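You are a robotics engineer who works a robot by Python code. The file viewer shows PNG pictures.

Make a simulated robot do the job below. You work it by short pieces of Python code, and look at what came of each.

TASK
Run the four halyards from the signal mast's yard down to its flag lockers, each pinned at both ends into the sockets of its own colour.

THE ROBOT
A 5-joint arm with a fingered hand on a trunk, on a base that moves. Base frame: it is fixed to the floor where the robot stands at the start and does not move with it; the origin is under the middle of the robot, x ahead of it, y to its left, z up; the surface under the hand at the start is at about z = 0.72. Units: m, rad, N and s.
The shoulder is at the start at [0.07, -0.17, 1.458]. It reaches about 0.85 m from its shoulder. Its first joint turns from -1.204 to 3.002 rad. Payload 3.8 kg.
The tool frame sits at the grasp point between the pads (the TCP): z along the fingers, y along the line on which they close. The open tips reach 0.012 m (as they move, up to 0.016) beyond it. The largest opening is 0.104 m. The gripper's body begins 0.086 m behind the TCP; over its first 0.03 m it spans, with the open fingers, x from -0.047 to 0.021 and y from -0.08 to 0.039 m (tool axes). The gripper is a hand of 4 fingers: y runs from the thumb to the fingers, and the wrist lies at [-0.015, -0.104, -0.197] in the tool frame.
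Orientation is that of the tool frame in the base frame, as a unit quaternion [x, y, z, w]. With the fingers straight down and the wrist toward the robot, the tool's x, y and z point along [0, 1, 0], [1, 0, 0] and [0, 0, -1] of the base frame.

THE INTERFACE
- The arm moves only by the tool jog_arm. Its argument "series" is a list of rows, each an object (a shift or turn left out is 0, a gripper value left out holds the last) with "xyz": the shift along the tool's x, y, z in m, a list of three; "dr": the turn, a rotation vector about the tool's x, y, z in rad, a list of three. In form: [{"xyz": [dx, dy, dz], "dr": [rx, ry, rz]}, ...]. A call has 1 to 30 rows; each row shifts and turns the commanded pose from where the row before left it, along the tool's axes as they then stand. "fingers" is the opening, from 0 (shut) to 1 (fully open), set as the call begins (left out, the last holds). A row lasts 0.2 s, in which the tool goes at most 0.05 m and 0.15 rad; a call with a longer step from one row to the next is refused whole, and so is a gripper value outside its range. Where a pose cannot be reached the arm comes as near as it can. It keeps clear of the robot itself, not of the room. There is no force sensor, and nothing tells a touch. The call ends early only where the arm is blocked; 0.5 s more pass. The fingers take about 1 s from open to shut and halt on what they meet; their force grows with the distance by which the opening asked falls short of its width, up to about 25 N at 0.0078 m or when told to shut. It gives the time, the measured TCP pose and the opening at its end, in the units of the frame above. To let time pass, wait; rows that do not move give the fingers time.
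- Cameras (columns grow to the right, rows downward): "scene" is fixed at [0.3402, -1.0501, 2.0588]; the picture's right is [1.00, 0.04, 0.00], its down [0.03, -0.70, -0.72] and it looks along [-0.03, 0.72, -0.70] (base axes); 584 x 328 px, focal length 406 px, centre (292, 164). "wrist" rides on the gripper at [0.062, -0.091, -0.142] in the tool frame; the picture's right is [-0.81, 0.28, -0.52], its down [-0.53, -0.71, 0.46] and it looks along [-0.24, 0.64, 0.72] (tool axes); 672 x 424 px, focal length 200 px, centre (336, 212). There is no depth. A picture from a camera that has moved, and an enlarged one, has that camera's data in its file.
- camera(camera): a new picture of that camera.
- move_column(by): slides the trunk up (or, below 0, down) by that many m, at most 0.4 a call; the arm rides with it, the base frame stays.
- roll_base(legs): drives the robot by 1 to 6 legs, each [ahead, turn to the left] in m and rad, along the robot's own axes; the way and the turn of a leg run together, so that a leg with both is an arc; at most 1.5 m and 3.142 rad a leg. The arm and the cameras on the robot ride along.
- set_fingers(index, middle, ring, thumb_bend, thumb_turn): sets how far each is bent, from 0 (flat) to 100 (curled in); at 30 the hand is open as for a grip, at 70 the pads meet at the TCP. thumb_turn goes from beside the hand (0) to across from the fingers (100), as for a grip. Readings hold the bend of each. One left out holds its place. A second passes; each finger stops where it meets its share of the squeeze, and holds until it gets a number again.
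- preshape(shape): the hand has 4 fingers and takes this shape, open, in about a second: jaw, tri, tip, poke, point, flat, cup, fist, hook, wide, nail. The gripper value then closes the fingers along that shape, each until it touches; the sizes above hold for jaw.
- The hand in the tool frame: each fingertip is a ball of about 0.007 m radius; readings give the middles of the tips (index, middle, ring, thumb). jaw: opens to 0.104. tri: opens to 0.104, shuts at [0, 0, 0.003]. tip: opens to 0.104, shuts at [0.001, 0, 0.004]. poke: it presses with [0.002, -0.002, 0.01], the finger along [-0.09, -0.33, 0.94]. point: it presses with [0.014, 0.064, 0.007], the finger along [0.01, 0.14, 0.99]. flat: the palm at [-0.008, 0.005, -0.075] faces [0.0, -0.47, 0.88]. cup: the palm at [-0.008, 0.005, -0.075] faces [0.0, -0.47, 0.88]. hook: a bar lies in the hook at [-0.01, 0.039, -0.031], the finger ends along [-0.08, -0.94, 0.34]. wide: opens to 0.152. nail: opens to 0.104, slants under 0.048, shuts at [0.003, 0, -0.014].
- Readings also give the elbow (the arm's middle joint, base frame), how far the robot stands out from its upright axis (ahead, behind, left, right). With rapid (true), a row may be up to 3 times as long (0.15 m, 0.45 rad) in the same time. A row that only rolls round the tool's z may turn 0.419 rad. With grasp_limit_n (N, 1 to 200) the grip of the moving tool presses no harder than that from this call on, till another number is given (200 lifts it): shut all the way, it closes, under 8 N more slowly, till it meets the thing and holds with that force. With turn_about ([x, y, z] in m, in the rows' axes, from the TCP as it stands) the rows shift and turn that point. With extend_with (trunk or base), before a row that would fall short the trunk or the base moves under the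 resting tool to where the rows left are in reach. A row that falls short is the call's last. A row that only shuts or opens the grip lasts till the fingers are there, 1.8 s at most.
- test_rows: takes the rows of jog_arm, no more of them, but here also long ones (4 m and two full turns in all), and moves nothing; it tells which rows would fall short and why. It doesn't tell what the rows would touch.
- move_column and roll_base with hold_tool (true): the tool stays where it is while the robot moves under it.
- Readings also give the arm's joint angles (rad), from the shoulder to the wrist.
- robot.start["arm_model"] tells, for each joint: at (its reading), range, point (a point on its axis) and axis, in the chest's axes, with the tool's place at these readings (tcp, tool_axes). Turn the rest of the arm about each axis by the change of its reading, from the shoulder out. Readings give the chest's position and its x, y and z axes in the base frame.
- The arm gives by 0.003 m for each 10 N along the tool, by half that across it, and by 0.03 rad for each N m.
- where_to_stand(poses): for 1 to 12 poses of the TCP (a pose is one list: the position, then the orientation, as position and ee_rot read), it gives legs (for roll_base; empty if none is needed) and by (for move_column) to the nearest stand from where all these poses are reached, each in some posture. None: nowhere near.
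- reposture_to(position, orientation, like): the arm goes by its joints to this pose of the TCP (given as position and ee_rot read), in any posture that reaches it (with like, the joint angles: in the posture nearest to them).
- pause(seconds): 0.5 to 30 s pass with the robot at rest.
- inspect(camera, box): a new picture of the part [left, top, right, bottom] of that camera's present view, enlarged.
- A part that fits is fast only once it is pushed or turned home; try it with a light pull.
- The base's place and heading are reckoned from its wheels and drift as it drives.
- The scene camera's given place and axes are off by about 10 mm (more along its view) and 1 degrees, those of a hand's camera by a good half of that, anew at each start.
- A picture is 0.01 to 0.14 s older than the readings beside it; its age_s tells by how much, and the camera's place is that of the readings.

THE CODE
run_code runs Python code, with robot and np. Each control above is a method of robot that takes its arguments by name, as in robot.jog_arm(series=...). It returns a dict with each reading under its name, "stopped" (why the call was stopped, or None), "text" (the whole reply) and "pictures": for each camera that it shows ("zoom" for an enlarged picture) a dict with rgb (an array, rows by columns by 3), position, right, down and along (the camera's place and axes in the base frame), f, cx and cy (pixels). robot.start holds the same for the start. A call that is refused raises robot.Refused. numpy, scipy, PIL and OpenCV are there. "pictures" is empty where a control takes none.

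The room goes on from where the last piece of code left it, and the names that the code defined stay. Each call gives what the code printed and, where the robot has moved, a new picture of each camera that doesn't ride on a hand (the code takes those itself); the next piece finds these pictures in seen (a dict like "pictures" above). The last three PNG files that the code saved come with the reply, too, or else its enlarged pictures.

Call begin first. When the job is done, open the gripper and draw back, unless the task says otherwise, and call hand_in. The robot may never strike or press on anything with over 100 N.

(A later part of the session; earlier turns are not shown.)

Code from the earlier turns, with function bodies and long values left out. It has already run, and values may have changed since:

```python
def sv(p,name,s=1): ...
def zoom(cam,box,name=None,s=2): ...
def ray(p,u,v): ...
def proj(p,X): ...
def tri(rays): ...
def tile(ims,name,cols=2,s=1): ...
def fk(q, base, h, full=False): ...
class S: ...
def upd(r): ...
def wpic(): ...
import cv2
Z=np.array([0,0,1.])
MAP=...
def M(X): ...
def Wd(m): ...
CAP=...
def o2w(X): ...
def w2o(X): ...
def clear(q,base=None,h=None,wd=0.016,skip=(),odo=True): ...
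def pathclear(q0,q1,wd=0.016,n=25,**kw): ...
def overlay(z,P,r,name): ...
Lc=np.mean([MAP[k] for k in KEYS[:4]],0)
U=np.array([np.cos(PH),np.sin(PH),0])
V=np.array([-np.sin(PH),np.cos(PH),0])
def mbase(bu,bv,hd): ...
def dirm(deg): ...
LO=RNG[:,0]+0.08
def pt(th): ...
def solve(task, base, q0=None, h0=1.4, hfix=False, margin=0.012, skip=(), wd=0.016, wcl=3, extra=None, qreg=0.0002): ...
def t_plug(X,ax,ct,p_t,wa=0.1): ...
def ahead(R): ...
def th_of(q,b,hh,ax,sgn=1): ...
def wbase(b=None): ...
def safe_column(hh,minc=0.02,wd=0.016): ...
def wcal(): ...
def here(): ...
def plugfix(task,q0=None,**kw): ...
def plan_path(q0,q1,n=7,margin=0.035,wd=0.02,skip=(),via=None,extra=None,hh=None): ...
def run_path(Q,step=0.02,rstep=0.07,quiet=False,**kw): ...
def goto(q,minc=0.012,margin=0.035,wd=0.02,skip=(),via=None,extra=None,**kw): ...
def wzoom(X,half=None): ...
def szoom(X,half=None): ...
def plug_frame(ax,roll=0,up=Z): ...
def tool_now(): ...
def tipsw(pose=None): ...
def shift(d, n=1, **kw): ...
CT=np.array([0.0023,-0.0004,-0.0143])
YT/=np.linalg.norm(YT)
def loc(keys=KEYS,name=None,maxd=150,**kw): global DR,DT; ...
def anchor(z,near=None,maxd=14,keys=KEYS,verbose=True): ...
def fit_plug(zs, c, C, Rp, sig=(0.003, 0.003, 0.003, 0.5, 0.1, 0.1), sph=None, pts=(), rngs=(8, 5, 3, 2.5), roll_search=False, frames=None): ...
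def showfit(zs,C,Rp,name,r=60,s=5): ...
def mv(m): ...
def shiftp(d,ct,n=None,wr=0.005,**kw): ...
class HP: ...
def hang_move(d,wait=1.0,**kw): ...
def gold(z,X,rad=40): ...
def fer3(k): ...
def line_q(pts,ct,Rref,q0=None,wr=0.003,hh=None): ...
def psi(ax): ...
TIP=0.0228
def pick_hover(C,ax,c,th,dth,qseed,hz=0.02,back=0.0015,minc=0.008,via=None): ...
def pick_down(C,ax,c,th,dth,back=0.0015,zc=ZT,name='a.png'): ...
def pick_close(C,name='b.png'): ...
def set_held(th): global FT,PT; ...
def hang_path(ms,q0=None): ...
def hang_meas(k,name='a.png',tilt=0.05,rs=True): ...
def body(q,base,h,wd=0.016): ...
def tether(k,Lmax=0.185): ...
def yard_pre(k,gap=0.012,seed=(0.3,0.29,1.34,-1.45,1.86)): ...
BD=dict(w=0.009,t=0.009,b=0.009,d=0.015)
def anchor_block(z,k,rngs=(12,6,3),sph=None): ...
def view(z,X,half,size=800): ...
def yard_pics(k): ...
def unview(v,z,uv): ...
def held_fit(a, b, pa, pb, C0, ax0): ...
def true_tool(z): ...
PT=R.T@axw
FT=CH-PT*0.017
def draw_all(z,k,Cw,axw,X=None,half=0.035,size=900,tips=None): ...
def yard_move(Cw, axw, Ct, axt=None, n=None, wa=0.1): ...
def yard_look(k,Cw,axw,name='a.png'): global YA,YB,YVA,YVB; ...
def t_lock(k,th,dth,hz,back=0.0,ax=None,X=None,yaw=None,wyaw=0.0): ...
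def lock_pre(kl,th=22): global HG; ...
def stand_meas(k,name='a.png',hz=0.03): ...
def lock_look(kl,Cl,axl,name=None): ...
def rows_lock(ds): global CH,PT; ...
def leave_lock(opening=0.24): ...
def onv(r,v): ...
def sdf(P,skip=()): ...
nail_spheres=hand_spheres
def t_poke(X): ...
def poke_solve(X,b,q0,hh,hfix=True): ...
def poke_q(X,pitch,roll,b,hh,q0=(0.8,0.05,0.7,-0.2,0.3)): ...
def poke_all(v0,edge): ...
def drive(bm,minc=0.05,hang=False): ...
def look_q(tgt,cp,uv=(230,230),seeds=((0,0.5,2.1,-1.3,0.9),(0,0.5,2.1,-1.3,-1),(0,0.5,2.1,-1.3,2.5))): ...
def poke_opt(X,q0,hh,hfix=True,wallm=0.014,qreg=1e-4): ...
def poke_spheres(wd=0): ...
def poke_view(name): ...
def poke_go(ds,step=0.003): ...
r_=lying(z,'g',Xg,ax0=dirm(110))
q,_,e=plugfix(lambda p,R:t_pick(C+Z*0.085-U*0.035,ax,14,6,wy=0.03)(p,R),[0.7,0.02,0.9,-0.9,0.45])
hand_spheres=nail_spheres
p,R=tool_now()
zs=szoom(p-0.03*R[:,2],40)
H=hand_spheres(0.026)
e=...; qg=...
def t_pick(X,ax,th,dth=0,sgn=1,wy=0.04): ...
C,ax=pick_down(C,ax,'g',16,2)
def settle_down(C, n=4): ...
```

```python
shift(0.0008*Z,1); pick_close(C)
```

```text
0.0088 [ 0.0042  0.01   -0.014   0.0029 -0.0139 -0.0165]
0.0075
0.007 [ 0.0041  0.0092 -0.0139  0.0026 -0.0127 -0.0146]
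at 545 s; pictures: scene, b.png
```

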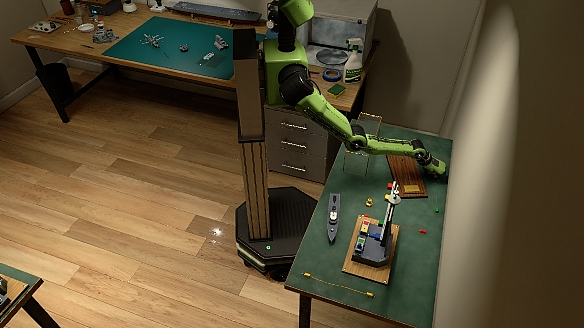

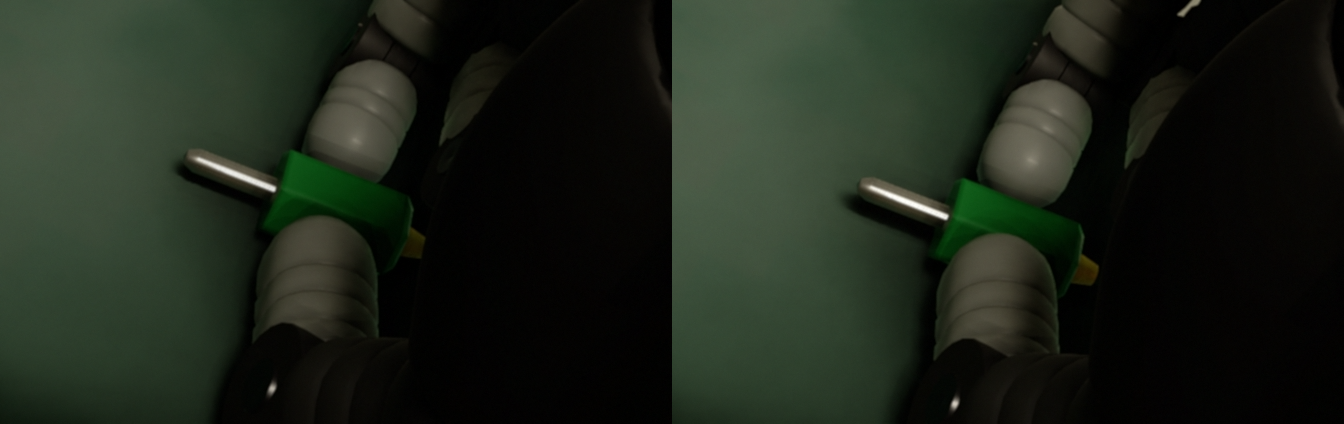

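```python
set_held(14); HELD=True
R0=here()[1]
Q,E=line_q([Wd([0.222,0.484,0.765]),Wd([0.215,0.46,0.81])],FT,R0); print(E,[pathclear(a,b,wd=0.009) for a,b in zip(Q[:-1],Q[1:])])
run_path(Q,step=0.01); safe_column(S.h+0.06,wd=0.009)
Q=hang_path([[0.215,0.38,0.90],[0.222,0.29,0.925]]); run_path(Q,step=0.01)
a=szoom(Wd([0.24,0.3,0.78]),60)
safe_column(S.h+0.04,wd=0.009); safe_column(S.h+0.03,wd=0.009); upd(robot.pause(seconds=2)); b=szoom(Wd([0.24,0.3,0.78]),60)
safe_column(1.46,wd=0.009); tile([a['rgb'],b['rgb'],wpic()['rgb']],'a.png'); print(S.w,M(o2w(S.p)))
```

```text
[0.0, 0.0] [(0.007, 'table', 0), (0.0195, 'wall', 4)]
at [0.2175 0.4738 0.7947] q err [-0.0003  0.0017 -0.001   0.0039 -0.0019] h 1.2231 w 0.0069
[ 0.5162  0.2153  1.3893 -1.2533  0.6912] 0.0 (0.0197, 'wall', 4) (-0.0367, 'table')
[ 0.4828  0.3762  1.4781 -1.381   0.9336] 0.0 (0.0146, 'wall', 4) (-0.0364, 'table')
at [0.2315 0.3047 0.9111] q err [ 0.0022  0.0008  0.0019 -0.008   0.0004] h 1.2801 w 0.0056
Traceback (most recent call last):
  File "code100", line 8, in <module>
    safe_column(S.h+0.04,wd=0.009); safe_column(S.h+0.03,wd=0.009); upd(robot.pause(seconds=2)); b=szoom(Wd([0.24,0.3,0.78]),60)
    ~~~~~~~~~~~^^^^^^^^^^^^^^^^^^^
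  File "code20", line 3, in safe_column
    c=min(clear(S.q,h=x,wd=wd) for x in np.linspace(S.h,hh,12)); assert c[0]>minc,c
                                                                        ^^^^^^^^^
AssertionError: (0.0171, 'wall', 4)
at 553 s; pictures: scene, 846_zoom.png
```

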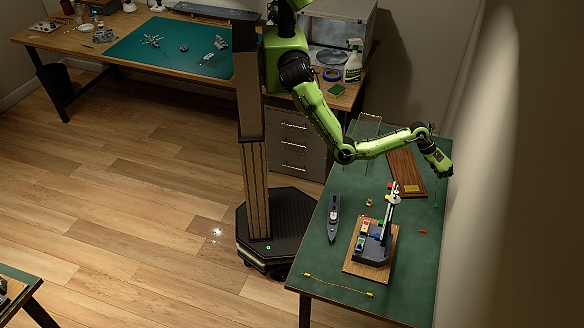

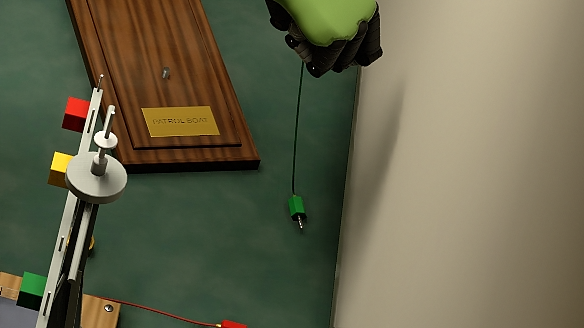

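```python
shiftp(mv([-0.01,-0.02,0]),FT); ims=[]
for d in (0.02,0.02,0.03):
    safe_column(S.h+d,wd=0.009); ims.append(szoom(Wd([0.24,0.3,0.76]),48)['rgb'])
safe_column(1.46,wd=0.009); upd(robot.pause(seconds=2)); tile(ims+[wpic()['rgb']],'a.png'); print(S.w,M(o2w(S.p)))
```

```text
0.0063 [0.2213 0.2834 1.0893]
at 562 s; pictures: scene, a.png
```

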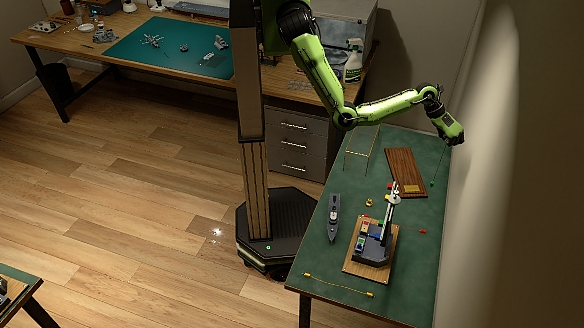

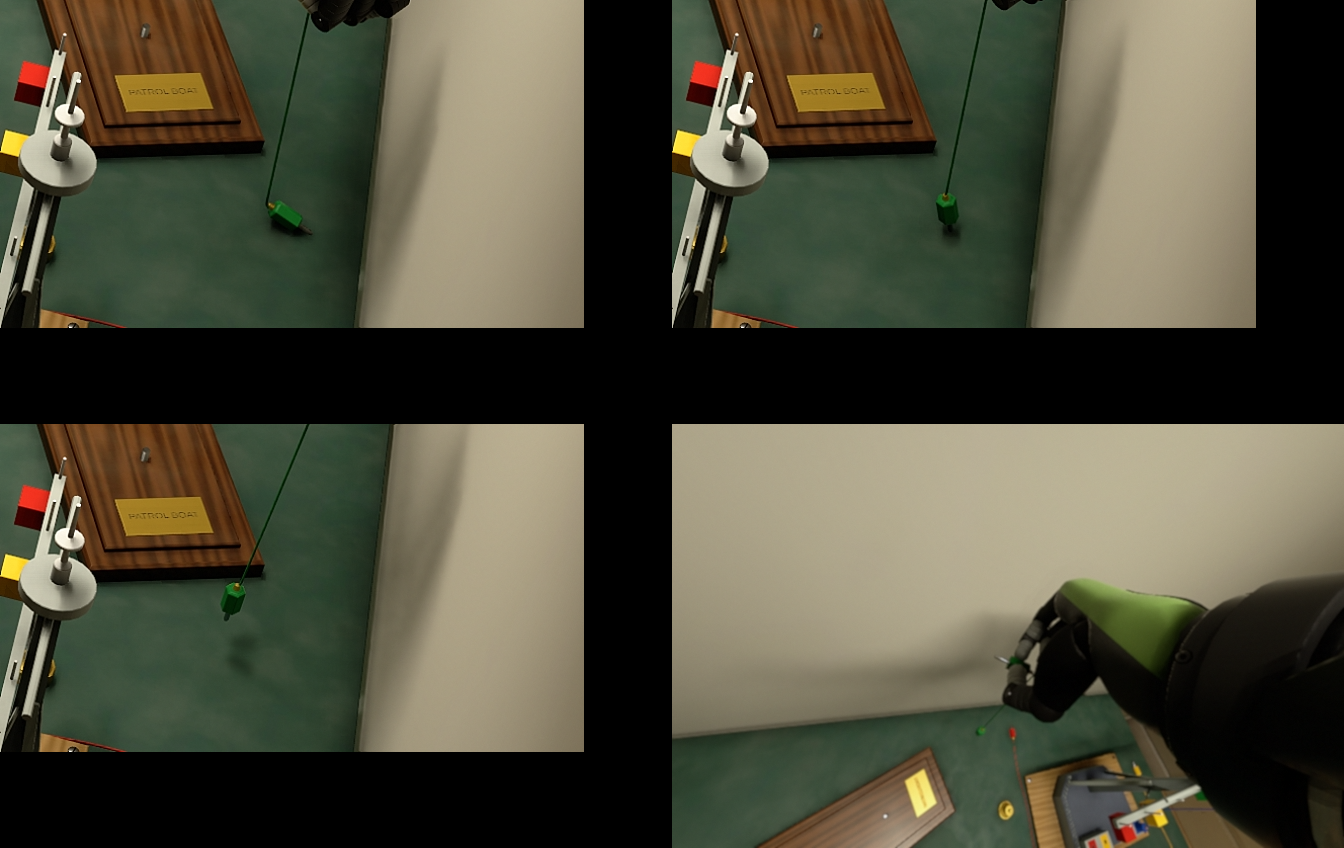

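```python
Q=hang_path([[0.15,0.28,1.15],[0.02,0.28,1.2]]); run_path(Q,step=0.012)
CAP['cordb']=([0.02,-0.12,0.955],[0.014,-0.108,0.82],0.003); CAP['cordb2']=([0.012,-0.10,0.80],[0.005,-0.07,0.812],0.005)
def eval_stand(bm,c,th=14,hy=1.46):
    global HELD
    b=mbase(*bm); k='Y'+c; kl='L'+c; HELD=False; out=[]
    q=np.array([0.3,0.2,1.34,-1.45,1.86])
    for s in (TIP+0.015,0.011):
        q,_,e=solve(t_plug(MAP[k]-s*U,U,CT,pt(th)),b,q,h0=hy,hfix=True,wcl=0); out.append((round(e,3),clear(q,b,hy,0.018,(k,),False)))
    R=fk(q,b,hy)[1]; print(bm,'yard',q,out,ahead(R),'roll',round(np.degrees(np.arcsin(-R[2,1]))))
    q,hh,e=solve(t_lock(kl,22,1,0.012),b,[-0.1,0.1,1.4,-0.1,-1.1],h0=1.36,wcl=0); R=fk(q,b,hh)[1]; print('      lock',q,round(hh,3),round(e,4),clear(q,b,hh,0.024,('lockL','lockR'),False),'y at',round(psi(R[:,1])))
    HELD=True
for bm in ([-0.56,0.10,11],[-0.56,0.02,11],[-0.56,0.17,2],[-0.56,0.10,0],[-0.56,0.17,-6],[-0.56,0.25,-12]): eval_stand(bm,'g')
```

```text
[ 0.3494  0.425   1.874  -1.6819  1.0528] 0.0 (0.0244, 'wall', 4) (0.0555, 'wall')
[ 0.1289  0.4475  2.4333 -1.9271  0.8468] 0.0061 (0.0877, 'wall', 4) (0.1173, 'wall')
at [0.0329 0.2929 1.1818] q err [ 0.0051 -0.0025 -0.0023 -0.0019 -0.0038] h 1.4596 w 0.0063
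[-0.56, 0.1, 11] yard [ 0.351   0.1902  1.3332 -1.5164  1.846 ] [(0.0, (-0.0008, 'plugYb', 5)), (0.0, (-0.009, 'plugYb', 5))] (-38, 76) roll 29
      lock [-0.087   0.0921  1.3665 -0.0105 -1.2206] 1.338 0.0 (0.0017, 'plugLb', 9) y at 60
[-0.56, 0.02, 11] yard [ 0.3772  0.0656  1.3135 -1.5044  1.8904] [(0.0, (-0.0003, 'plugYb', 5)), (0.0, (-0.0082, 'plugYb', 5))] (-8, 79) roll 36
      lock [-0.0464 -0.0728  1.3341 -0.0213 -1.3902] 1.336 0.0 (0.0006, 'plugLb', 9) y at 63
[-0.56, 0.17, 2] yard [ 0.4532  0.1551  1.1815 -1.4401  1.686 ] [(0.0, (-0.0008, 'plugYb', 5)), (0.0, (-0.0092, 'plugYb', 5))] (-36, 76) roll 29
      lock [-0.0146  0.0568  1.3239 -0.04   -1.257 ] 1.33 0.0 (0.0059, 'plugLb', 8) y at 52
[-0.56, 0.1, 0] yard [ 0.4728  0.021   1.1642 -1.4422  1.71  ] [(0.0, (-0.0003, 'plugYb', 5)), (0.0, (-0.008, 'plugYb', 5))] (-6, 79) roll 37
      lock [ 0.0083 -0.1206  1.2894 -0.0339 -1.4397] 1.331 0.0 (0.0054, 'plugLb', 9) y at 53
[-0.56, 0.17, -6] yard [ 0.5569  0.0322  1.0244 -1.3821  1.5957] [(0.0, (-0.0008, 'plugYb', 5)), (0.0, (-0.0088, 'plugYb', 5))] (-15, 79) roll 35
      lock [ 0.0547 -0.0973  1.2643 -0.0538 -1.4157] 1.324 0.0 (0.0075, 'plugLb', 8) y at 47
[-0.56, 0.25, -12] yard [ 0.6992  0.05    0.7695 -1.2593  1.4735] [(0.0, (-0.001, 'plugYb', 5)), (0.0, (-0.0094, 'plugYb', 5))] (-24, 78) roll 33
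      lock [ 0.1305 -0.0616  1.2176 -0.0808 -1.3789] 1.313 0.0 (0.0096, 'plugLb', 8) y at 40
at 567 s; pictures: scene
```

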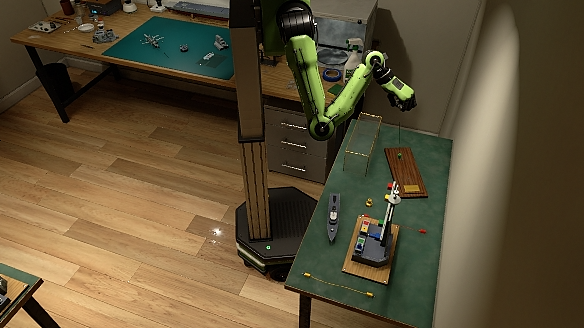

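```python
CAP['mtop']=([0.078,0,1.03],[0.078,0,1.094],0.004); CAP['mtop2']=([0.078,0,1.058],[0.078,0,1.06],0.011); CAP['disc']=([0.078,0,1.024],[0.078,0,1.028],0.023)
def yard_eval(b,k,th,hy,roll,q0=(0.4,0.6,1.2,-1.2,1.7),hfix=True,verbose=True):
    global HELD
    HELD=False; q=np.array(q0); out=[]
    for s in (0.011,TIP+0.02):
        tk=t_plug(MAP[k]-s*U,U,CT,pt(th))
        q,hy,e=solve(lambda p,R:np.r_[tk(p,R),(0 if hfix else 0.02)*(-R[2,1]-np.sin(np.radians(roll)))],b,q,h0=hy,hfix=hfix,wcl=0); R=fk(q,b,hy)[1]; hfix=True
        P,r=body(q,b,hy,0.018); D,n=sdf(M(P),(k,)); D=D-r[:,None]; dm=D.min(0); idx=np.argsort(dm)[:4]
        out.append((q.round(2).tolist(),round(hy,3),round(e,4),'roll',round(np.degrees(np.arcsin(-R[2,1]))),[(n[j],int(D[:,j].argmin()),round(float(dm[j]),3)) for j in idx]))
    HELD=True
    if verbose:
        for o in out: print('    ',*o)
for bm in ([-0.49,0.36,25.6],[-0.52,0.36,5],[-0.52,0.45,5],[-0.52,0.45,-15],[-0.5,0.55,-10]):
    print(bm); yard_eval(mbase(*bm),'Yg',14,1.4,-10,hfix=False)
```

```text
[-0.49, 0.36, 25.6]
     [-0.28, 0.83, 1.49, -1.44, 2.22] 1.45 0.0 roll -10 [('Yb', 3, 0.008), ('plugYb', 4, 0.011), ('yard', 3, 0.017), ('ant-0.08', 1, 0.019)]
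     [-0.39, 0.85, 1.59, -1.48, 2.31] 1.45 0.0 roll -11 [('plugYb', 3, 0.017), ('cordb', 3, 0.022), ('Yb', 4, 0.036), ('yard', 4, 0.048)]
[-0.52, 0.36, 5]
     [0.43, 0.64, 1.73, -1.93, 1.53] 1.24 0.0043 roll 2 [('plugYb', 4, -0.0), ('Yb', 4, 0.002), ('cordb', 4, 0.014), ('yard', 4, 0.016)]
     [0.29, 0.7, 1.89, -1.93, 1.6] 1.24 0.0048 roll -2 [('plugYb', 4, 0.008), ('cordb', 4, 0.014), ('Yb', 4, 0.033), ('yard', 4, 0.047)]
[-0.52, 0.45, 5]
     [0.53, 0.83, 1.65, -1.88, 1.4] 1.16 0.0008 roll -8 [('Yb', 4, 0.007), ('plugYb', 4, 0.009), ('yard', 4, 0.017), ('ant-0.08', 1, 0.019)]
     [0.39, 0.9, 1.8, -1.92, 1.47] 1.16 0.0 roll -13 [('plugYb', 3, 0.018), ('cordb', 3, 0.024), ('Yb', 3, 0.037), ('yard', 3, 0.049)]
[-0.52, 0.45, -15]
     [0.84, 0.32, 1.15, -1.66, 1.21] 1.257 0.0096 roll 18 [('plugYb', 4, -0.009), ('Yb', 4, 0.002), ('cordb', 4, 0.007), ('yard', 4, 0.017)]
     [0.74, 0.35, 1.33, -1.74, 1.23] 1.257 0.0 roll 15 [('plugYb', 4, 0.003), ('cordb', 4, 0.006), ('Yb', 4, 0.034), ('mtop', 26, 0.034)]
[-0.5, 0.55, -10]
     [0.82, 0.57, 1.14, -1.54, 1.14] 1.22 0.0052 roll 4 [('plugYb', 4, -0.002), ('Yb', 4, 0.002), ('cordb', 4, 0.012), ('yard', 4, 0.016)]
     [0.68, 0.62, 1.34, -1.6, 1.18] 1.22 0.0 roll 0 [('plugYb', 4, 0.009), ('cordb', 4, 0.014), ('Yb', 4, 0.034), ('mtop', 26, 0.039)]
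at 567 s; pictures: none, as the robot has not moved
```

```python
Q=hang_path([[-0.02,0.2,1.16],[-0.04,0.08,1.11],[-0.03,0.0,1.085],[0,-0.03,1.07]]); R=fk(Q[-1],wbase(),S.h)[1]; print(psi(R@PT))
assert min(pathclear(a,b,wd=0.009)[0] for a,b in zip(Q[:-1],Q[1:]))>0.012
run_path(Q[:4],step=0.01,rstep=0.04); upd(robot.pause(seconds=3)); o=loc(name='b.png')
Q=hang_path([[0,-0.03,1.068]]); run_path(Q,step=0.004); upd(robot.pause(seconds=7))
p,R=tool_now(); HP.C=p+R@FT-Z*0.2245; HP.R=plug_frame(-Z); off=hang_meas('Lg'); sv(wpic(),'c.png',1.5)
```

```text
[-0.1052  0.6502  2.4333 -1.9271  0.9075] 0.0146 (0.1598, 'ant0.14', 2) (0.0752, 'Yr')
[-0.4864  0.9762  2.3314 -1.9271  2.2776] 0.0039 (0.0937, 'mtop', 4) (0.0429, 'lockL')
[-0.4933  1.006   2.077  -1.9271  2.4603] 0.0064 (0.0645, 'mtop2', 28) (0.0193, 'lockR')
[-0.3125  0.9366  1.8359 -1.9271  2.4003] 0.0065 (0.0373, 'disc', 10) (0.0008, 'plugLb')
-9.814040534188248
at [-0.0136 -0.0073  1.0725] q err [-0.0037  0.001  -0.      0.0021  0.0027] h 1.4596 w 0.0055
localize ['Lr', 'Ly', 'Lg', 'Yy', 'Yg'] shift [0.0521 0.5428 0.356  2.4547] res px [ 0.1 -0.8  0.3 -0.6  1.1 -0.6 -0.8  0.1 -0.3  3.2] base [-0.49    0.3574 25.7482]
[-0.3082  0.9305  1.8307 -1.9271  2.401 ] 0.0064 (0.0361, 'disc', 10) (0.0, 'lockR')
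at [ 0.015  -0.0393  1.0543] q err [ 0.0012 -0.0035 -0.0047  0.0001  0.008 ] h 1.4596 w 0.0055
  ferrule [-3.3237 -1.9372 62.0354] 0.15
tip off mm [-1.2526 -2.3919 27.1159] tilt [ 0.056 -0.016] cost 0.232 anch 1 2
at 595 s; pictures: scene, b.png, a.png, c.png
```

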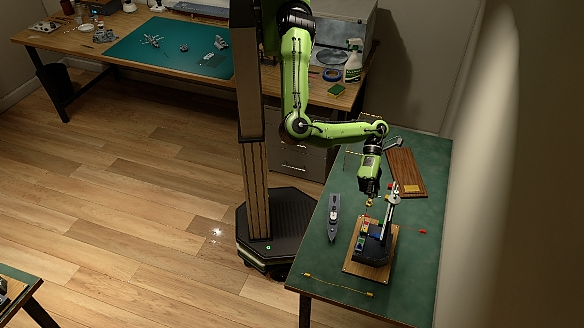

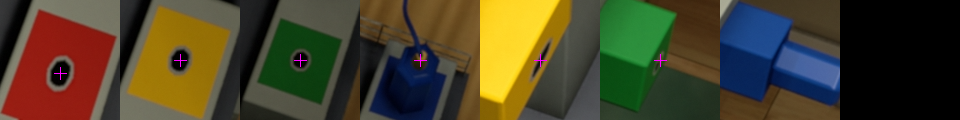

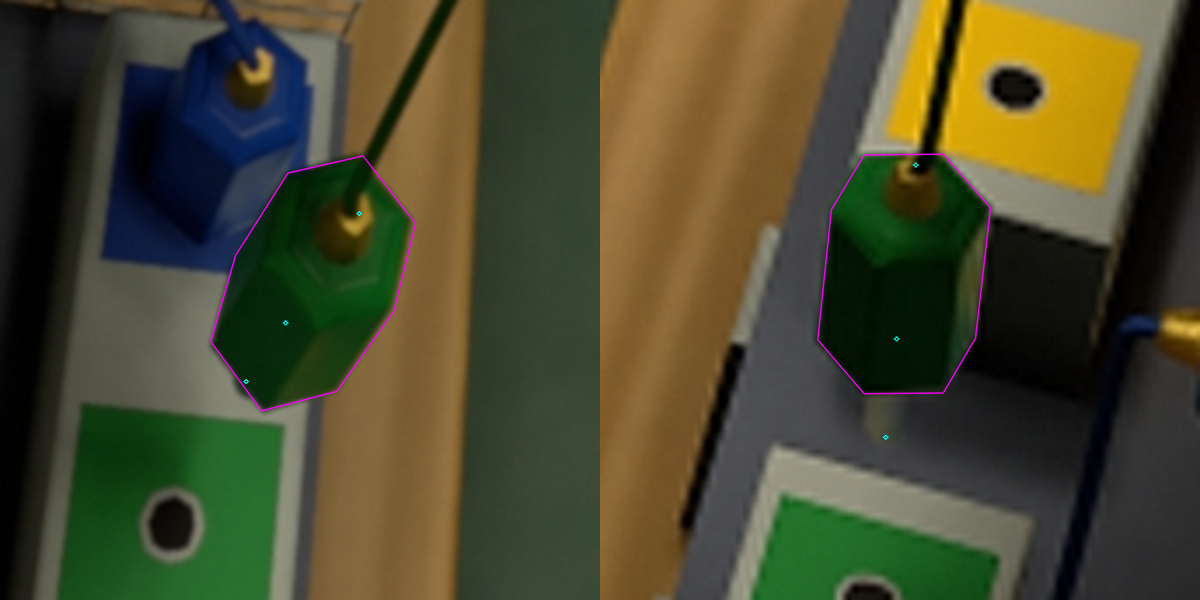

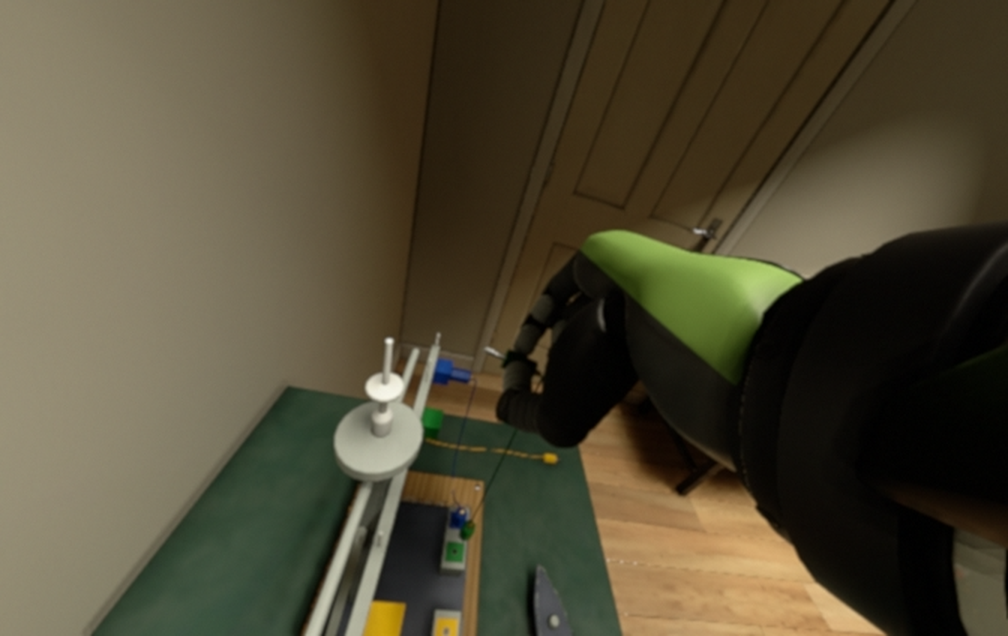

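```python
FREE=['Lg','Ly','Lr']
def wanchored(X,k):
    a=wzoom(X); offs=[];w_=[]
    for kk in FREE:
        if not all(5<c<m for c,m in zip(proj(wcal(),w2o(MAP[kk])),(667,419))): continue
        z=a if kk==k else wzoom(MAP[kk]); z2=anchor(z,keys=[kk],verbose=False,maxd=25)
        if z2['anch']: offs.append([(z2['cx']-z['cx'])*a['f']/z['f'],(z2['cy']-z['cy'])*a['f']/z['f']]); w_.append(1/(0.02+np.linalg.norm(MAP[kk]-MAP[k]))**2)
    a['anch']=len(offs)
    if offs: o=np.average(offs,0,w_); a['cx']+=o[0]; a['cy']+=o[1]; a['offs']=np.round(offs,1).tolist()
    return a
def sanch(X):
    b=szoom(X,24); b['cx']+=0.7*b['f']/4837; return anchor(b,X,verbose=False,maxd=2.5,keys=FREE)
def hang_meas(k,name='a.png',tilt=0.05,rs=True):
    X=MAP[k]+Z*0.02; a=wanchored(X,k); b=sanch(X)
    Xf=HP.C-HP.R[:,0]*0.0125; ga=gold(a,Xf,45); gb=gold(b,Xf,40); pts=[]
    if ga is not None and gb is not None:
        F,e=tri([ray(a,*ga),ray(b,*gb)]); print('  ferrule',(M(F)-M(MAP[k]))*1000,np.round(e[0]*1000,2))
        if e[0]<0.001: HP.C=F+HP.R[:,0]*0.0122; pts=[(a,-0.0122,ga,0.7),(b,-0.0122,gb,0.7)]
    else: print('  gold',ga,gb)
    HP.C,HP.R,cst=fit_plug([a,b],k[1],HP.C,plug_frame(HP.R[:,0]),sig=(0.0015,0.0015,0.001,0.5,tilt,tilt),roll_search=rs,rngs=(5,4,3,2.5),pts=pts); HP.zs=[a,b]
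    off=M(HP.C+HP.R[:,0]*TIP)-M(MAP[k]); print('tip off mm',off*1000,'tilt',np.round([HP.R[:,0]@U,HP.R[:,0]@V],3),'cost',round(cst,3),'anch',a.get('offs'),b['anch'])
    HP.ims=showfit([a,b],HP.C,HP.R,name); return off
def hang_align(k,off,z_end=0.003,tol=0.0007,n=5):
    for i in range(n):
        if np.hypot(*off[:2])<tol and off[2]<z_end+0.002: return off
        assert np.hypot(*off[:2])<0.012 and -0.001<off[2]<0.05
        zt=z_end if np.hypot(*off[:2])<0.003 and off[2]<0.01 else 0.007
        hang_move([-off[0]*0.85,-off[1]*0.85,zt-off[2]],wait=7); print('  clear',clear(S.q,wd=0.009))
        off=hang_meas(k)
    return off
LO[3]=-1.96
off=hang_align('Lg',off)
```

```text
clear (0.0297, 'disc', 10)
  ferrule [-2.6003 -0.4794 42.1041] 0.03
tip off mm [-0.4595 -1.1535  7.2878] tilt [ 0.056 -0.023] cost 0.214 anch [[-1.7, -9.8], [-0.6, -14.0]] 2
  clear (0.0291, 'disc', 10)
  ferrule [-2.1232  0.7186 38.1262] 0.3
tip off mm [-0.1445 -0.0646  3.2235] tilt [ 0.053 -0.024] cost 0.291 anch [[2.6, -1.6]] 2
at 611 s; pictures: scene, a.png
```

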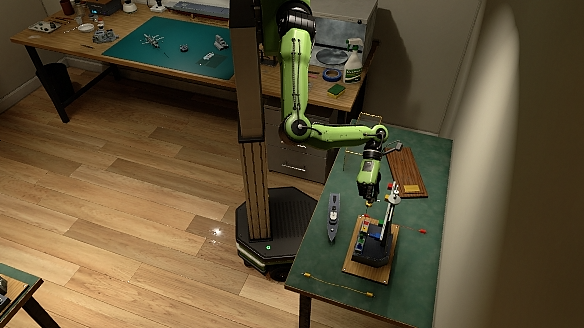

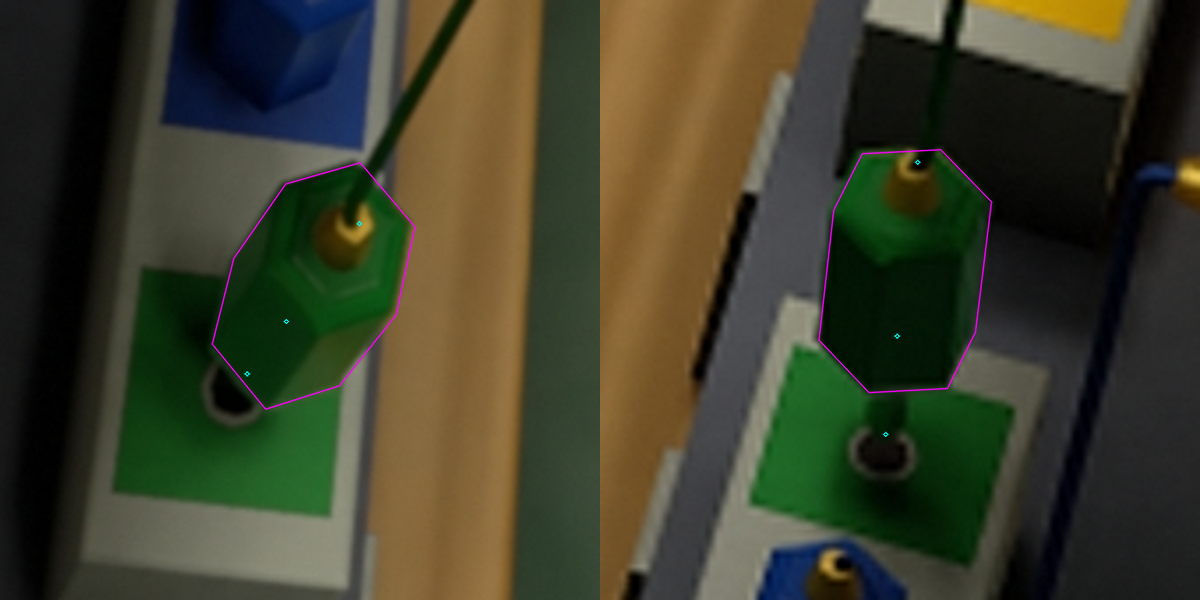

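```python
def stand_meas(k,name='a.png',hz=0.031):
    X=MAP[k]+Z*0.02; a=wanchored(X,k); b=sanch(X); Xf=MAP[k]+Z*hz; ga=gold(a,Xf,45); gb=gold(b,Xf,35)
    F,e=tri([ray(a,*ga),ray(b,*gb)]); ax=MAP[k]-F; ax/=np.linalg.norm(ax); HP.C=F+ax*0.0122; HP.R=plug_frame(ax); HP.F=F
    return hang_meas(k,name)
hang_move([0,0.0003,-0.007],wait=3,n=7); off=stand_meas('Lg'); ims=HP.ims
if off[2]<-0.001 and np.hypot(*off[:2])<0.002:
    hang_move([0,0,-0.008],wait=2,n=4); off=stand_meas('Lg'); tile(ims+HP.ims,'a.png',s=0.8)
```

```text
ferrule [-4.9491  4.2121 31.6065] 0.12
tip off mm [ 0.3434 -0.3364 -2.3428] tilt [ 0.148 -0.133] cost 0.213 anch [[-0.1, -8.2]] 1
  ferrule [-5.09    3.9424 31.7445] 0.06
tip off mm [ 0.4543 -0.2652 -2.1861] tilt [ 0.155 -0.124] cost 0.228 anch [[-3.0, -5.1]] 1
at 619 s; pictures: scene, a.png
```

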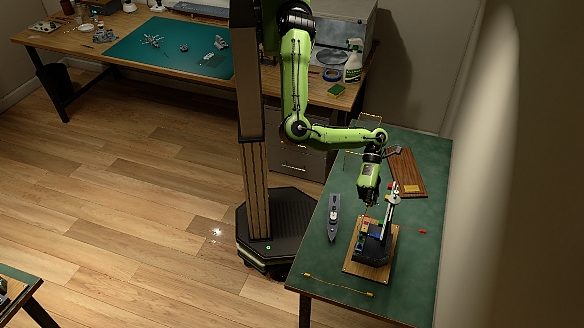

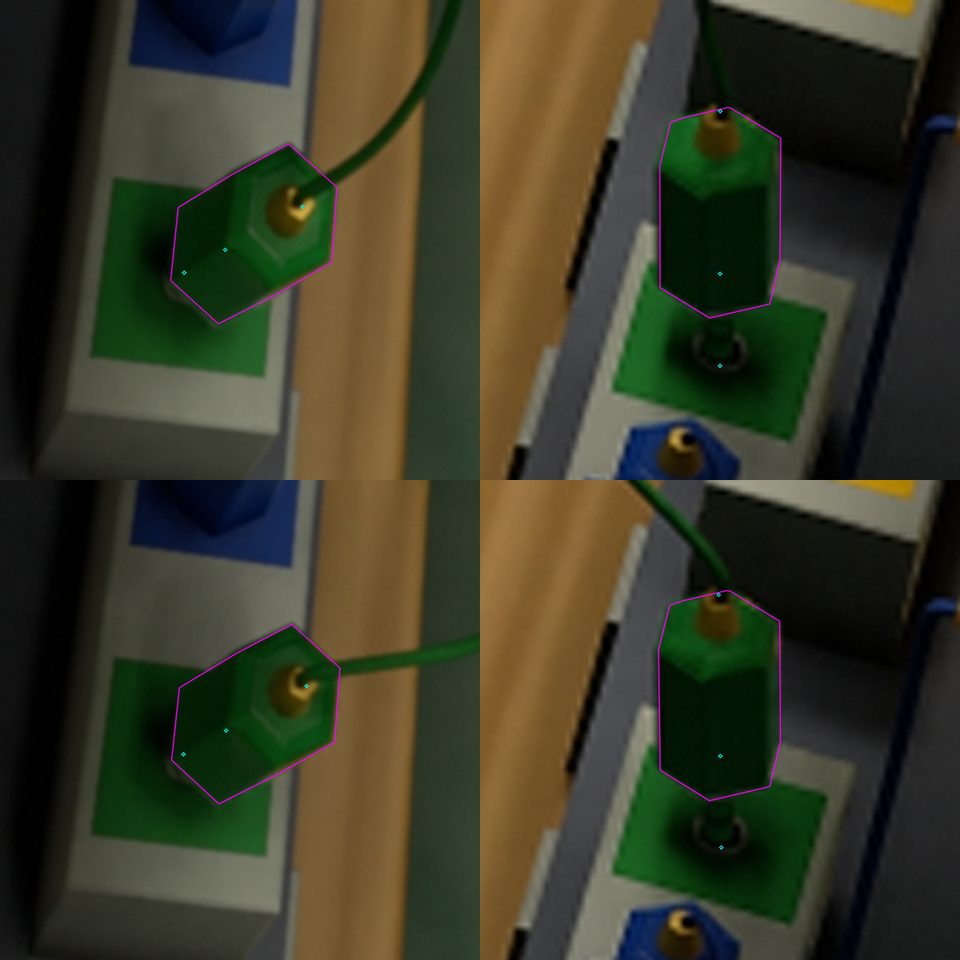

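```python
k='Yg'; kl='Lg'
hang_move([0.004,-0.025,0.0],wait=0); hang_move([0.002,-0.02,-0.006],wait=1); print(clear(S.q,wd=0.009))
hang_move([-0.004,0,-0.02],wait=1); print(clear(S.q,wd=0.009))
CH=CT+np.array([0.0,-0.001,0.003]); set_held(14)
qp=yard_pre(k,0.018,seed=(-0.39,0.85,1.59,-1.48,2.31)); print('roll',np.degrees(np.arcsin(-fk(qp,wbase(),S.h)[1][2,1])))
Q,c=plan_path(S.q,qp,n=6,margin=0.022,wd=0.009,extra=tether(kl)); print(c)
for q in Q:
    p,R=fk(q,wbase(),S.h); F=p+R@FT; print(q,M(F),round(np.linalg.norm(F-MAP[kl]-Z*0.035),3),clear(q,wd=0.009))
tile([wzoom(MAP[kl]+0.03*Z,80)['rgb'],szoom(MAP[kl]+0.05*Z,36)['rgb']],'a.png')
```

```text
(0.0293, 'ant-0.08', 28)
(0.0234, 'ant-0.08', 28)
[-0.3826  0.842   1.5696 -1.4571  2.3028] 9.62984143740502e-09 (0.018, 'plugYb', 4) (-75, 41) | seated [-0.2667  0.8216  1.4669 -1.4243  2.2189] 9.826501014177837e-08 (-0.011, 'Yg', 28) (0.0027, 'yard', 28) (0.0027, 'yard', 28)
roll -10.22204442734019
(0.018, 'plugYb', 4)
[-0.309  0.876  1.571 -1.651  2.407] [ 0.0029 -0.0719  1.0012] 0.179 (0.0234, 'ant-0.08', 28)
[-0.3215  0.8702  1.5696 -1.6272  2.3911] [-0.0005 -0.071   0.9947] 0.172 (0.0263, 'ant-0.08', 28)
[-0.3341  0.8643  1.5683 -1.6034  2.3752] [-0.0039 -0.0701  0.9884] 0.166 (0.0239, 'Yg', 28)
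[-0.3466  0.8585  1.5669 -1.5796  2.3593] [-0.0075 -0.0691  0.9821] 0.16 (0.0217, 'Yg', 28)
[-0.3589  0.8526  1.5657 -1.5552  2.3434] [-0.011  -0.0679  0.9759] 0.153 (0.0219, 'Yg', 28)
[-0.3687  0.8477  1.5662 -1.5259  2.3283] [-0.0122 -0.0653  0.9705] 0.148 (0.022, 'Yg', 28)
[-0.3759  0.8445  1.5682 -1.4925  2.3155] [-0.0108 -0.0617  0.9663] 0.143 (0.0204, 'plugYb', 3)
[-0.3826  0.842   1.5696 -1.4571  2.3028] [-0.0088 -0.0579  0.9623] 0.138 (0.018, 'plugYb', 4)
at 626 s; pictures: scene, a.png
```

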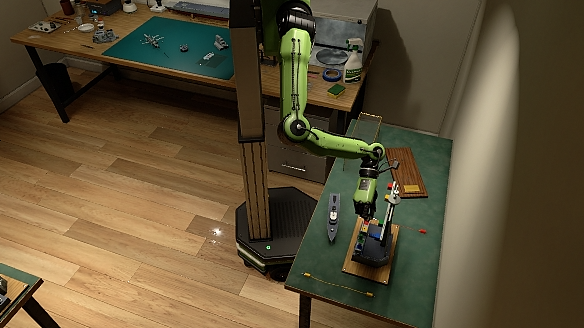

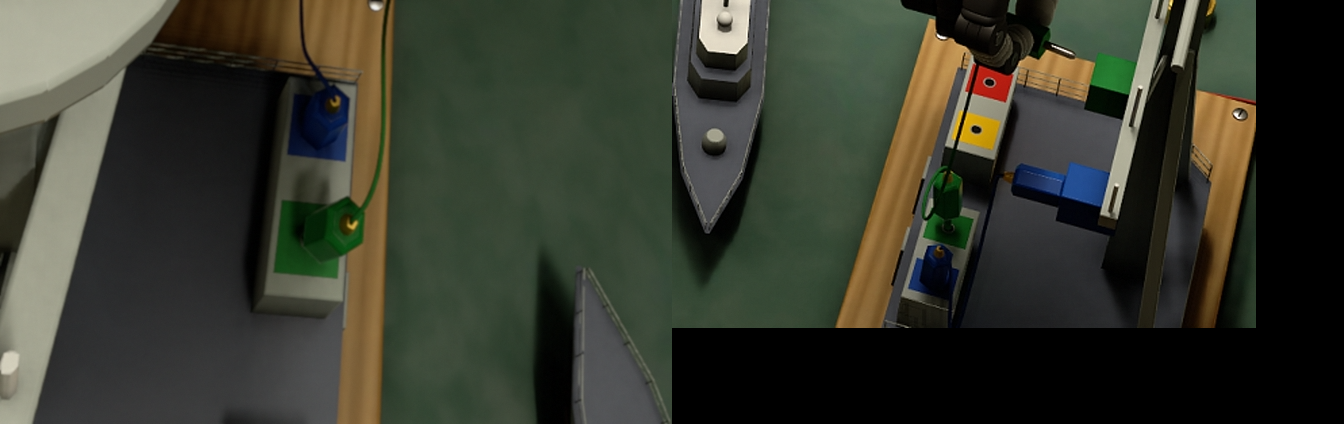

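```python
run_path(Q,step=0.005,rstep=0.03); upd(robot.pause(seconds=1))
def parts_clear(q,wd=0.009,skip=(),n_=6):
    P,r=body(q,wbase(),S.h,wd); D,n=sdf(M(P),skip); D=(D-r[:,None])[:28]; dm=D.min(0); return [(n[j],int(D[:,j].argmin()),round(float(dm[j]),3)) for j in np.argsort(dm)[:n_]]
q2,_,e2=plugfix(t_plug(MAP[k]-0.005*U,U,CH,PT)); print(parts_clear(q2,skip=(k,),n_=12))
def yard_look(k,Cw,axw,name='a.png',half=0.022,cu=0.008):
    a,b=yard_pics(k); X=MAP[k]-cu*U; global YA,YB,YVA,YVB
    YA,YB=a,b; YVA,YVB=view(a,X,half,1100),view(b,X,half,1100)
    tile([draw_all(a,k,Cw,axw,X,half,1100),draw_all(b,k,Cw,axw,X,half,1100)],name,cols=1); YVA['H0']=max(YVA['rgb'].shape[0],YVB['rgb'].shape[0]); print('second picture starts at row',YVA['H0'])
def remeasure(wt,wb,st,sb,Cw,axw):
    H0=YVA['H0']
    pa={TIP:unview(YVA,YA,wt),0.009:unview(YVA,YA,wb)}; pb={TIP:unview(YVB,YB,(st[0],st[1]-H0)),0.009:unview(YVB,YB,(sb[0],sb[1]-H0))}
    C,ax=held_fit(YA,YB,pa,pb,Cw,axw); print('tip-hole',(M(C+ax*TIP)-M(MAP[k]))*1000,'axis',M(Lc*[1,1,0]+ax)); return C,ax
Cw=MAP[k]-(TIP+0.018)*U; axw=U.copy(); yard_look(k,Cw,axw,half=0.036,cu=0.016); sv(wpic(),'b.png',1.5)
```

```text
at [ 0.0065 -0.0626  0.9486] q err [-0.0034  0.001   0.0044  0.0001  0.0082] h 1.4596 w 0.0055
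[('Yb', 4, 0.008), ('yard', 3, 0.011), ('ant-0.08', 1, 0.014), ('plugYb', 4, 0.014), ('strR', 0, 0.015), ('ant-0.04', 9, 0.016), ('ant-0.12', 4, 0.019), ('disc', 14, 0.02), ('uyard', 6, 0.025), ('mast', 12, 0.025), ('cordb', 3, 0.028), ('mtop2', 23, 0.033)]
  block off [-6.2  0.5] 0.17 [-1.3 -0.9] 0.34
second picture starts at row 660
at 630 s; pictures: scene, a.png, b.png
```

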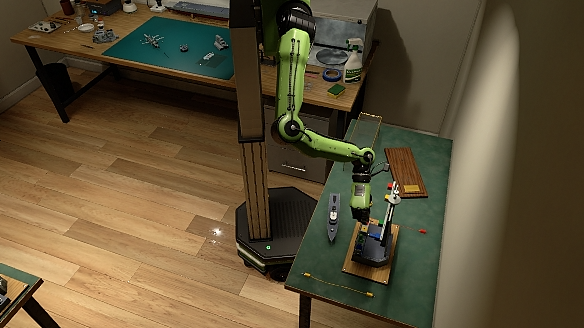

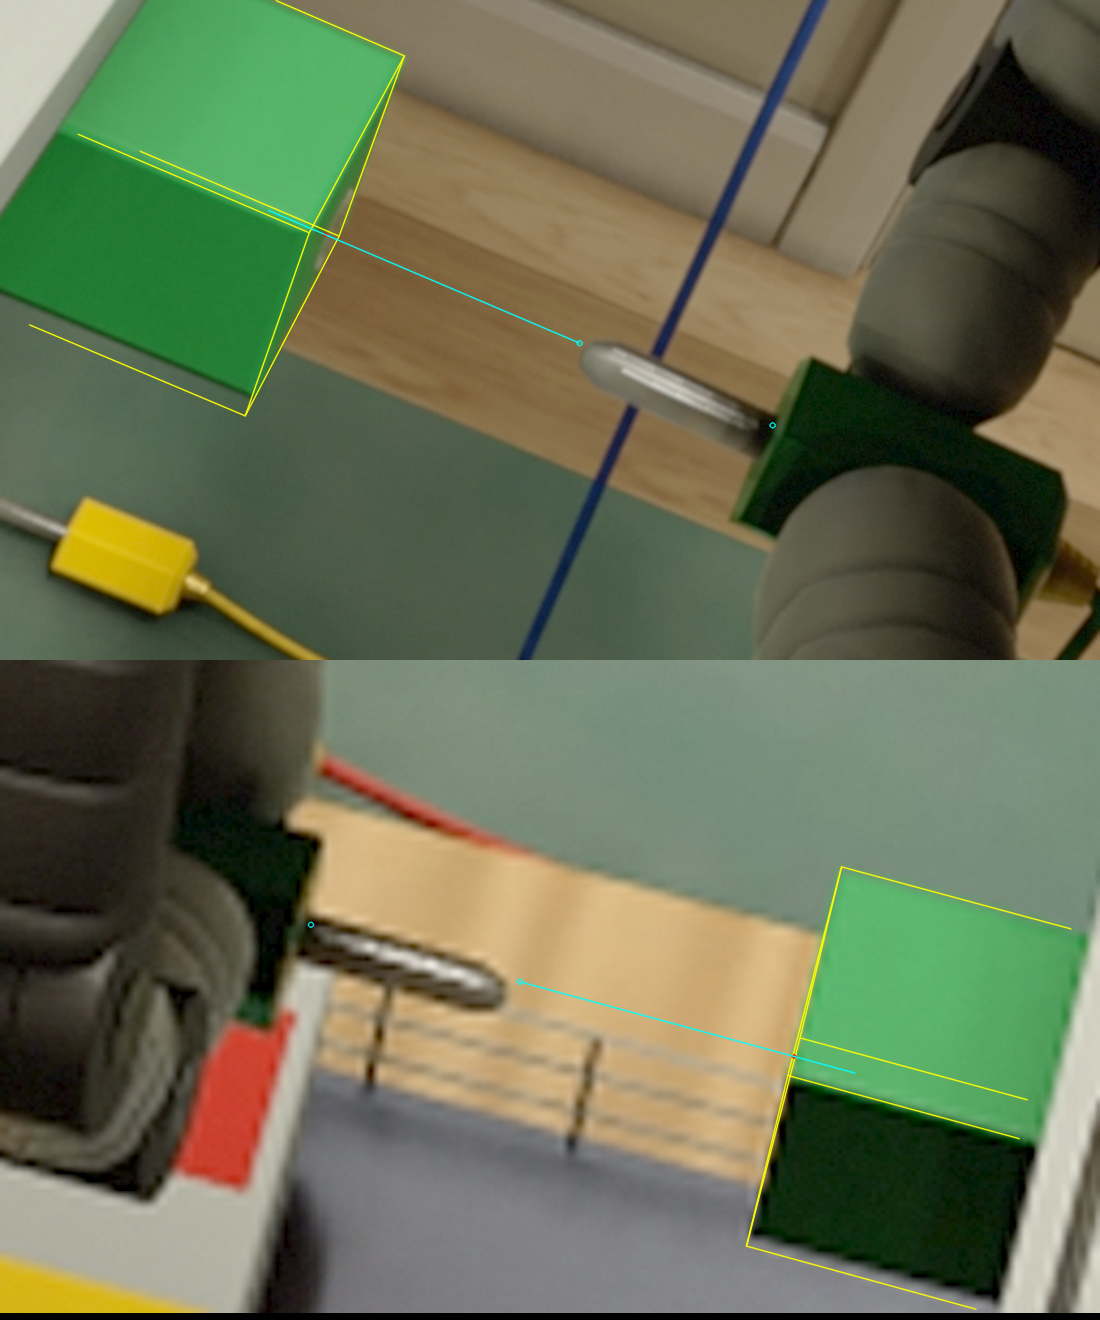

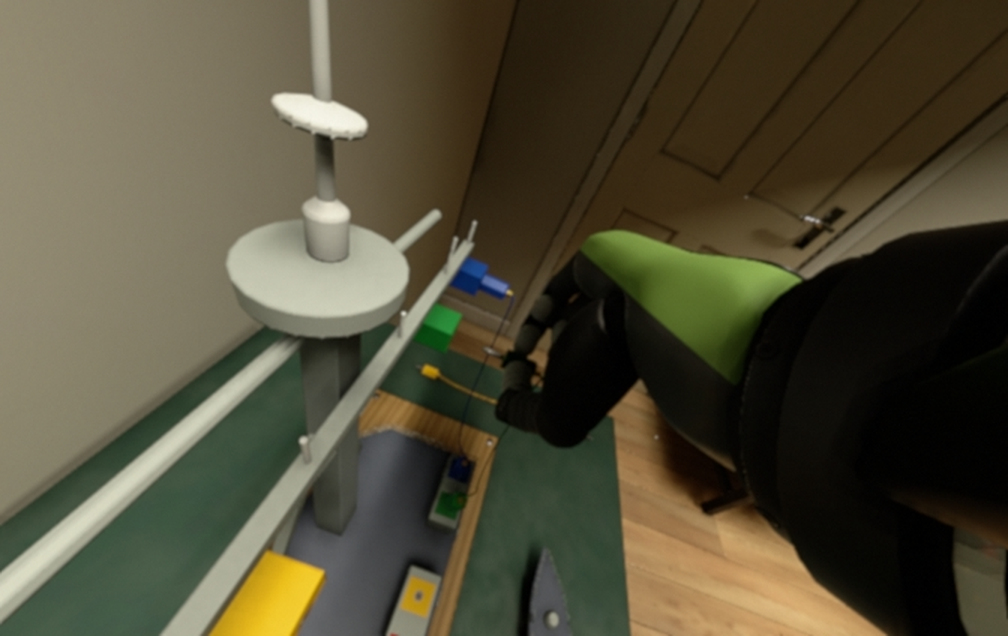

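```python
BD.update(w=0.0088,t=0.0088,b=0.0079)
def reanchor():
    global YA,YB,YVA,YVB
    for z,v,rg in ((YA,YVA,(5,3)),(YB,YVB,(3,2))):
        z2=anchor_block(z,k,rg); d=z2['off']; z['cx']+=d[0]; z['cy']+=d[1]; z['off']=z['off']+d; v['cx']+=d[0]*v['f']/z['f']; v['cy']+=d[1]*v['f']/z['f']; print(d,z2['res'])
reanchor()
Cw,axw=remeasure((580,355),(768,437),(506,995),(303,938),Cw,axw)
p,R=true_tool(YA); CH=R.T@(Cw-p); PT=R.T@axw; print(CH,PT)
Ct=MAP[k]-U*(TIP+0.004); yard_move(Cw,axw,Ct); Cw,axw=Ct,U.copy(); yard_look(k,Cw,axw); print(parts_clear(S.q,skip=(k,)))
```

```text
[ 1.3068 -1.8486] 0.2642178007650943
[ 0.0287 -0.1713] 0.4816873506855427
  res [-0.3 -0.1  1.1  0.5  1.5  0.3  0.1  0.3]
tip-hole [-18.2623  -0.1167  -1.6012] axis [ 1.     -0.0062  0.0061]
[ 0.0032 -0.0029 -0.0103] [0.9696 0.0033 0.2446]
  block off [-3.6 -5.5] 0.29 [-1.2 -1. ] 0.49
second picture starts at row 656
[('plugYb', 4, 0.016), ('cordb', 3, 0.024), ('Yb', 4, 0.024), ('yard', 3, 0.033), ('ant-0.08', 2, 0.035), ('strR', 0, 0.037)]
at 632 s; pictures: scene, a.png
```

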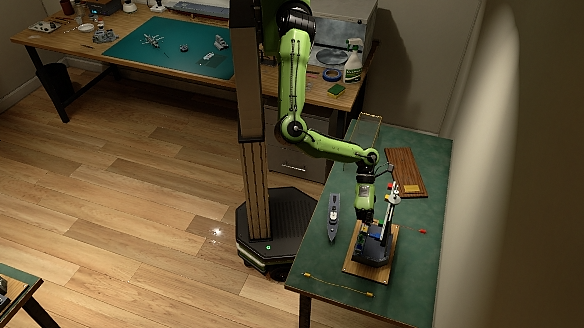

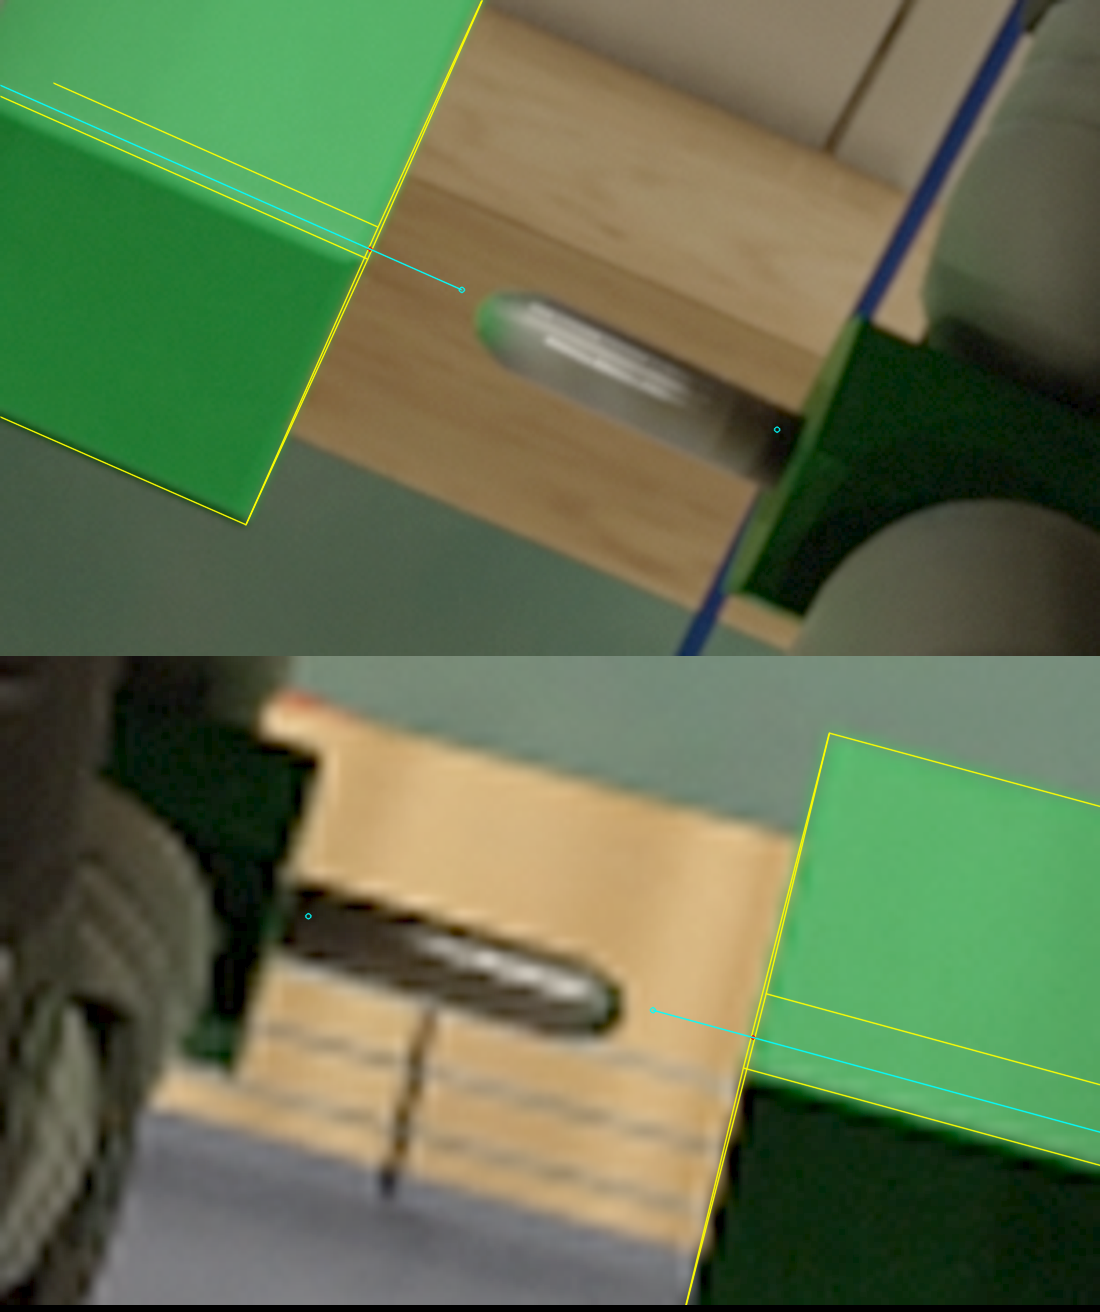

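```python
Cw,axw=remeasure((476,313),(783,452),(622,1008),(286,922),Cw,axw)
Cw=Cw+axw*TIP-U*TIP
Ct=MAP[k]-U*(TIP+0.001); yard_move(Cw,U,Ct); Cw=Ct; yard_look(k,Cw,U)
```

```text
res [-0.4 -0.2  1.1  0.5  1.3  0.2 -0.1  0.3]
tip-hole [-4.8255  0.2462 -0.6255] axis [0.9996 0.0115 0.0245]
  block off [-5.3 -2.7] 0.17 [-1.2 -1. ] 0.5
second picture starts at row 656
at 633 s; pictures: scene, a.png
```

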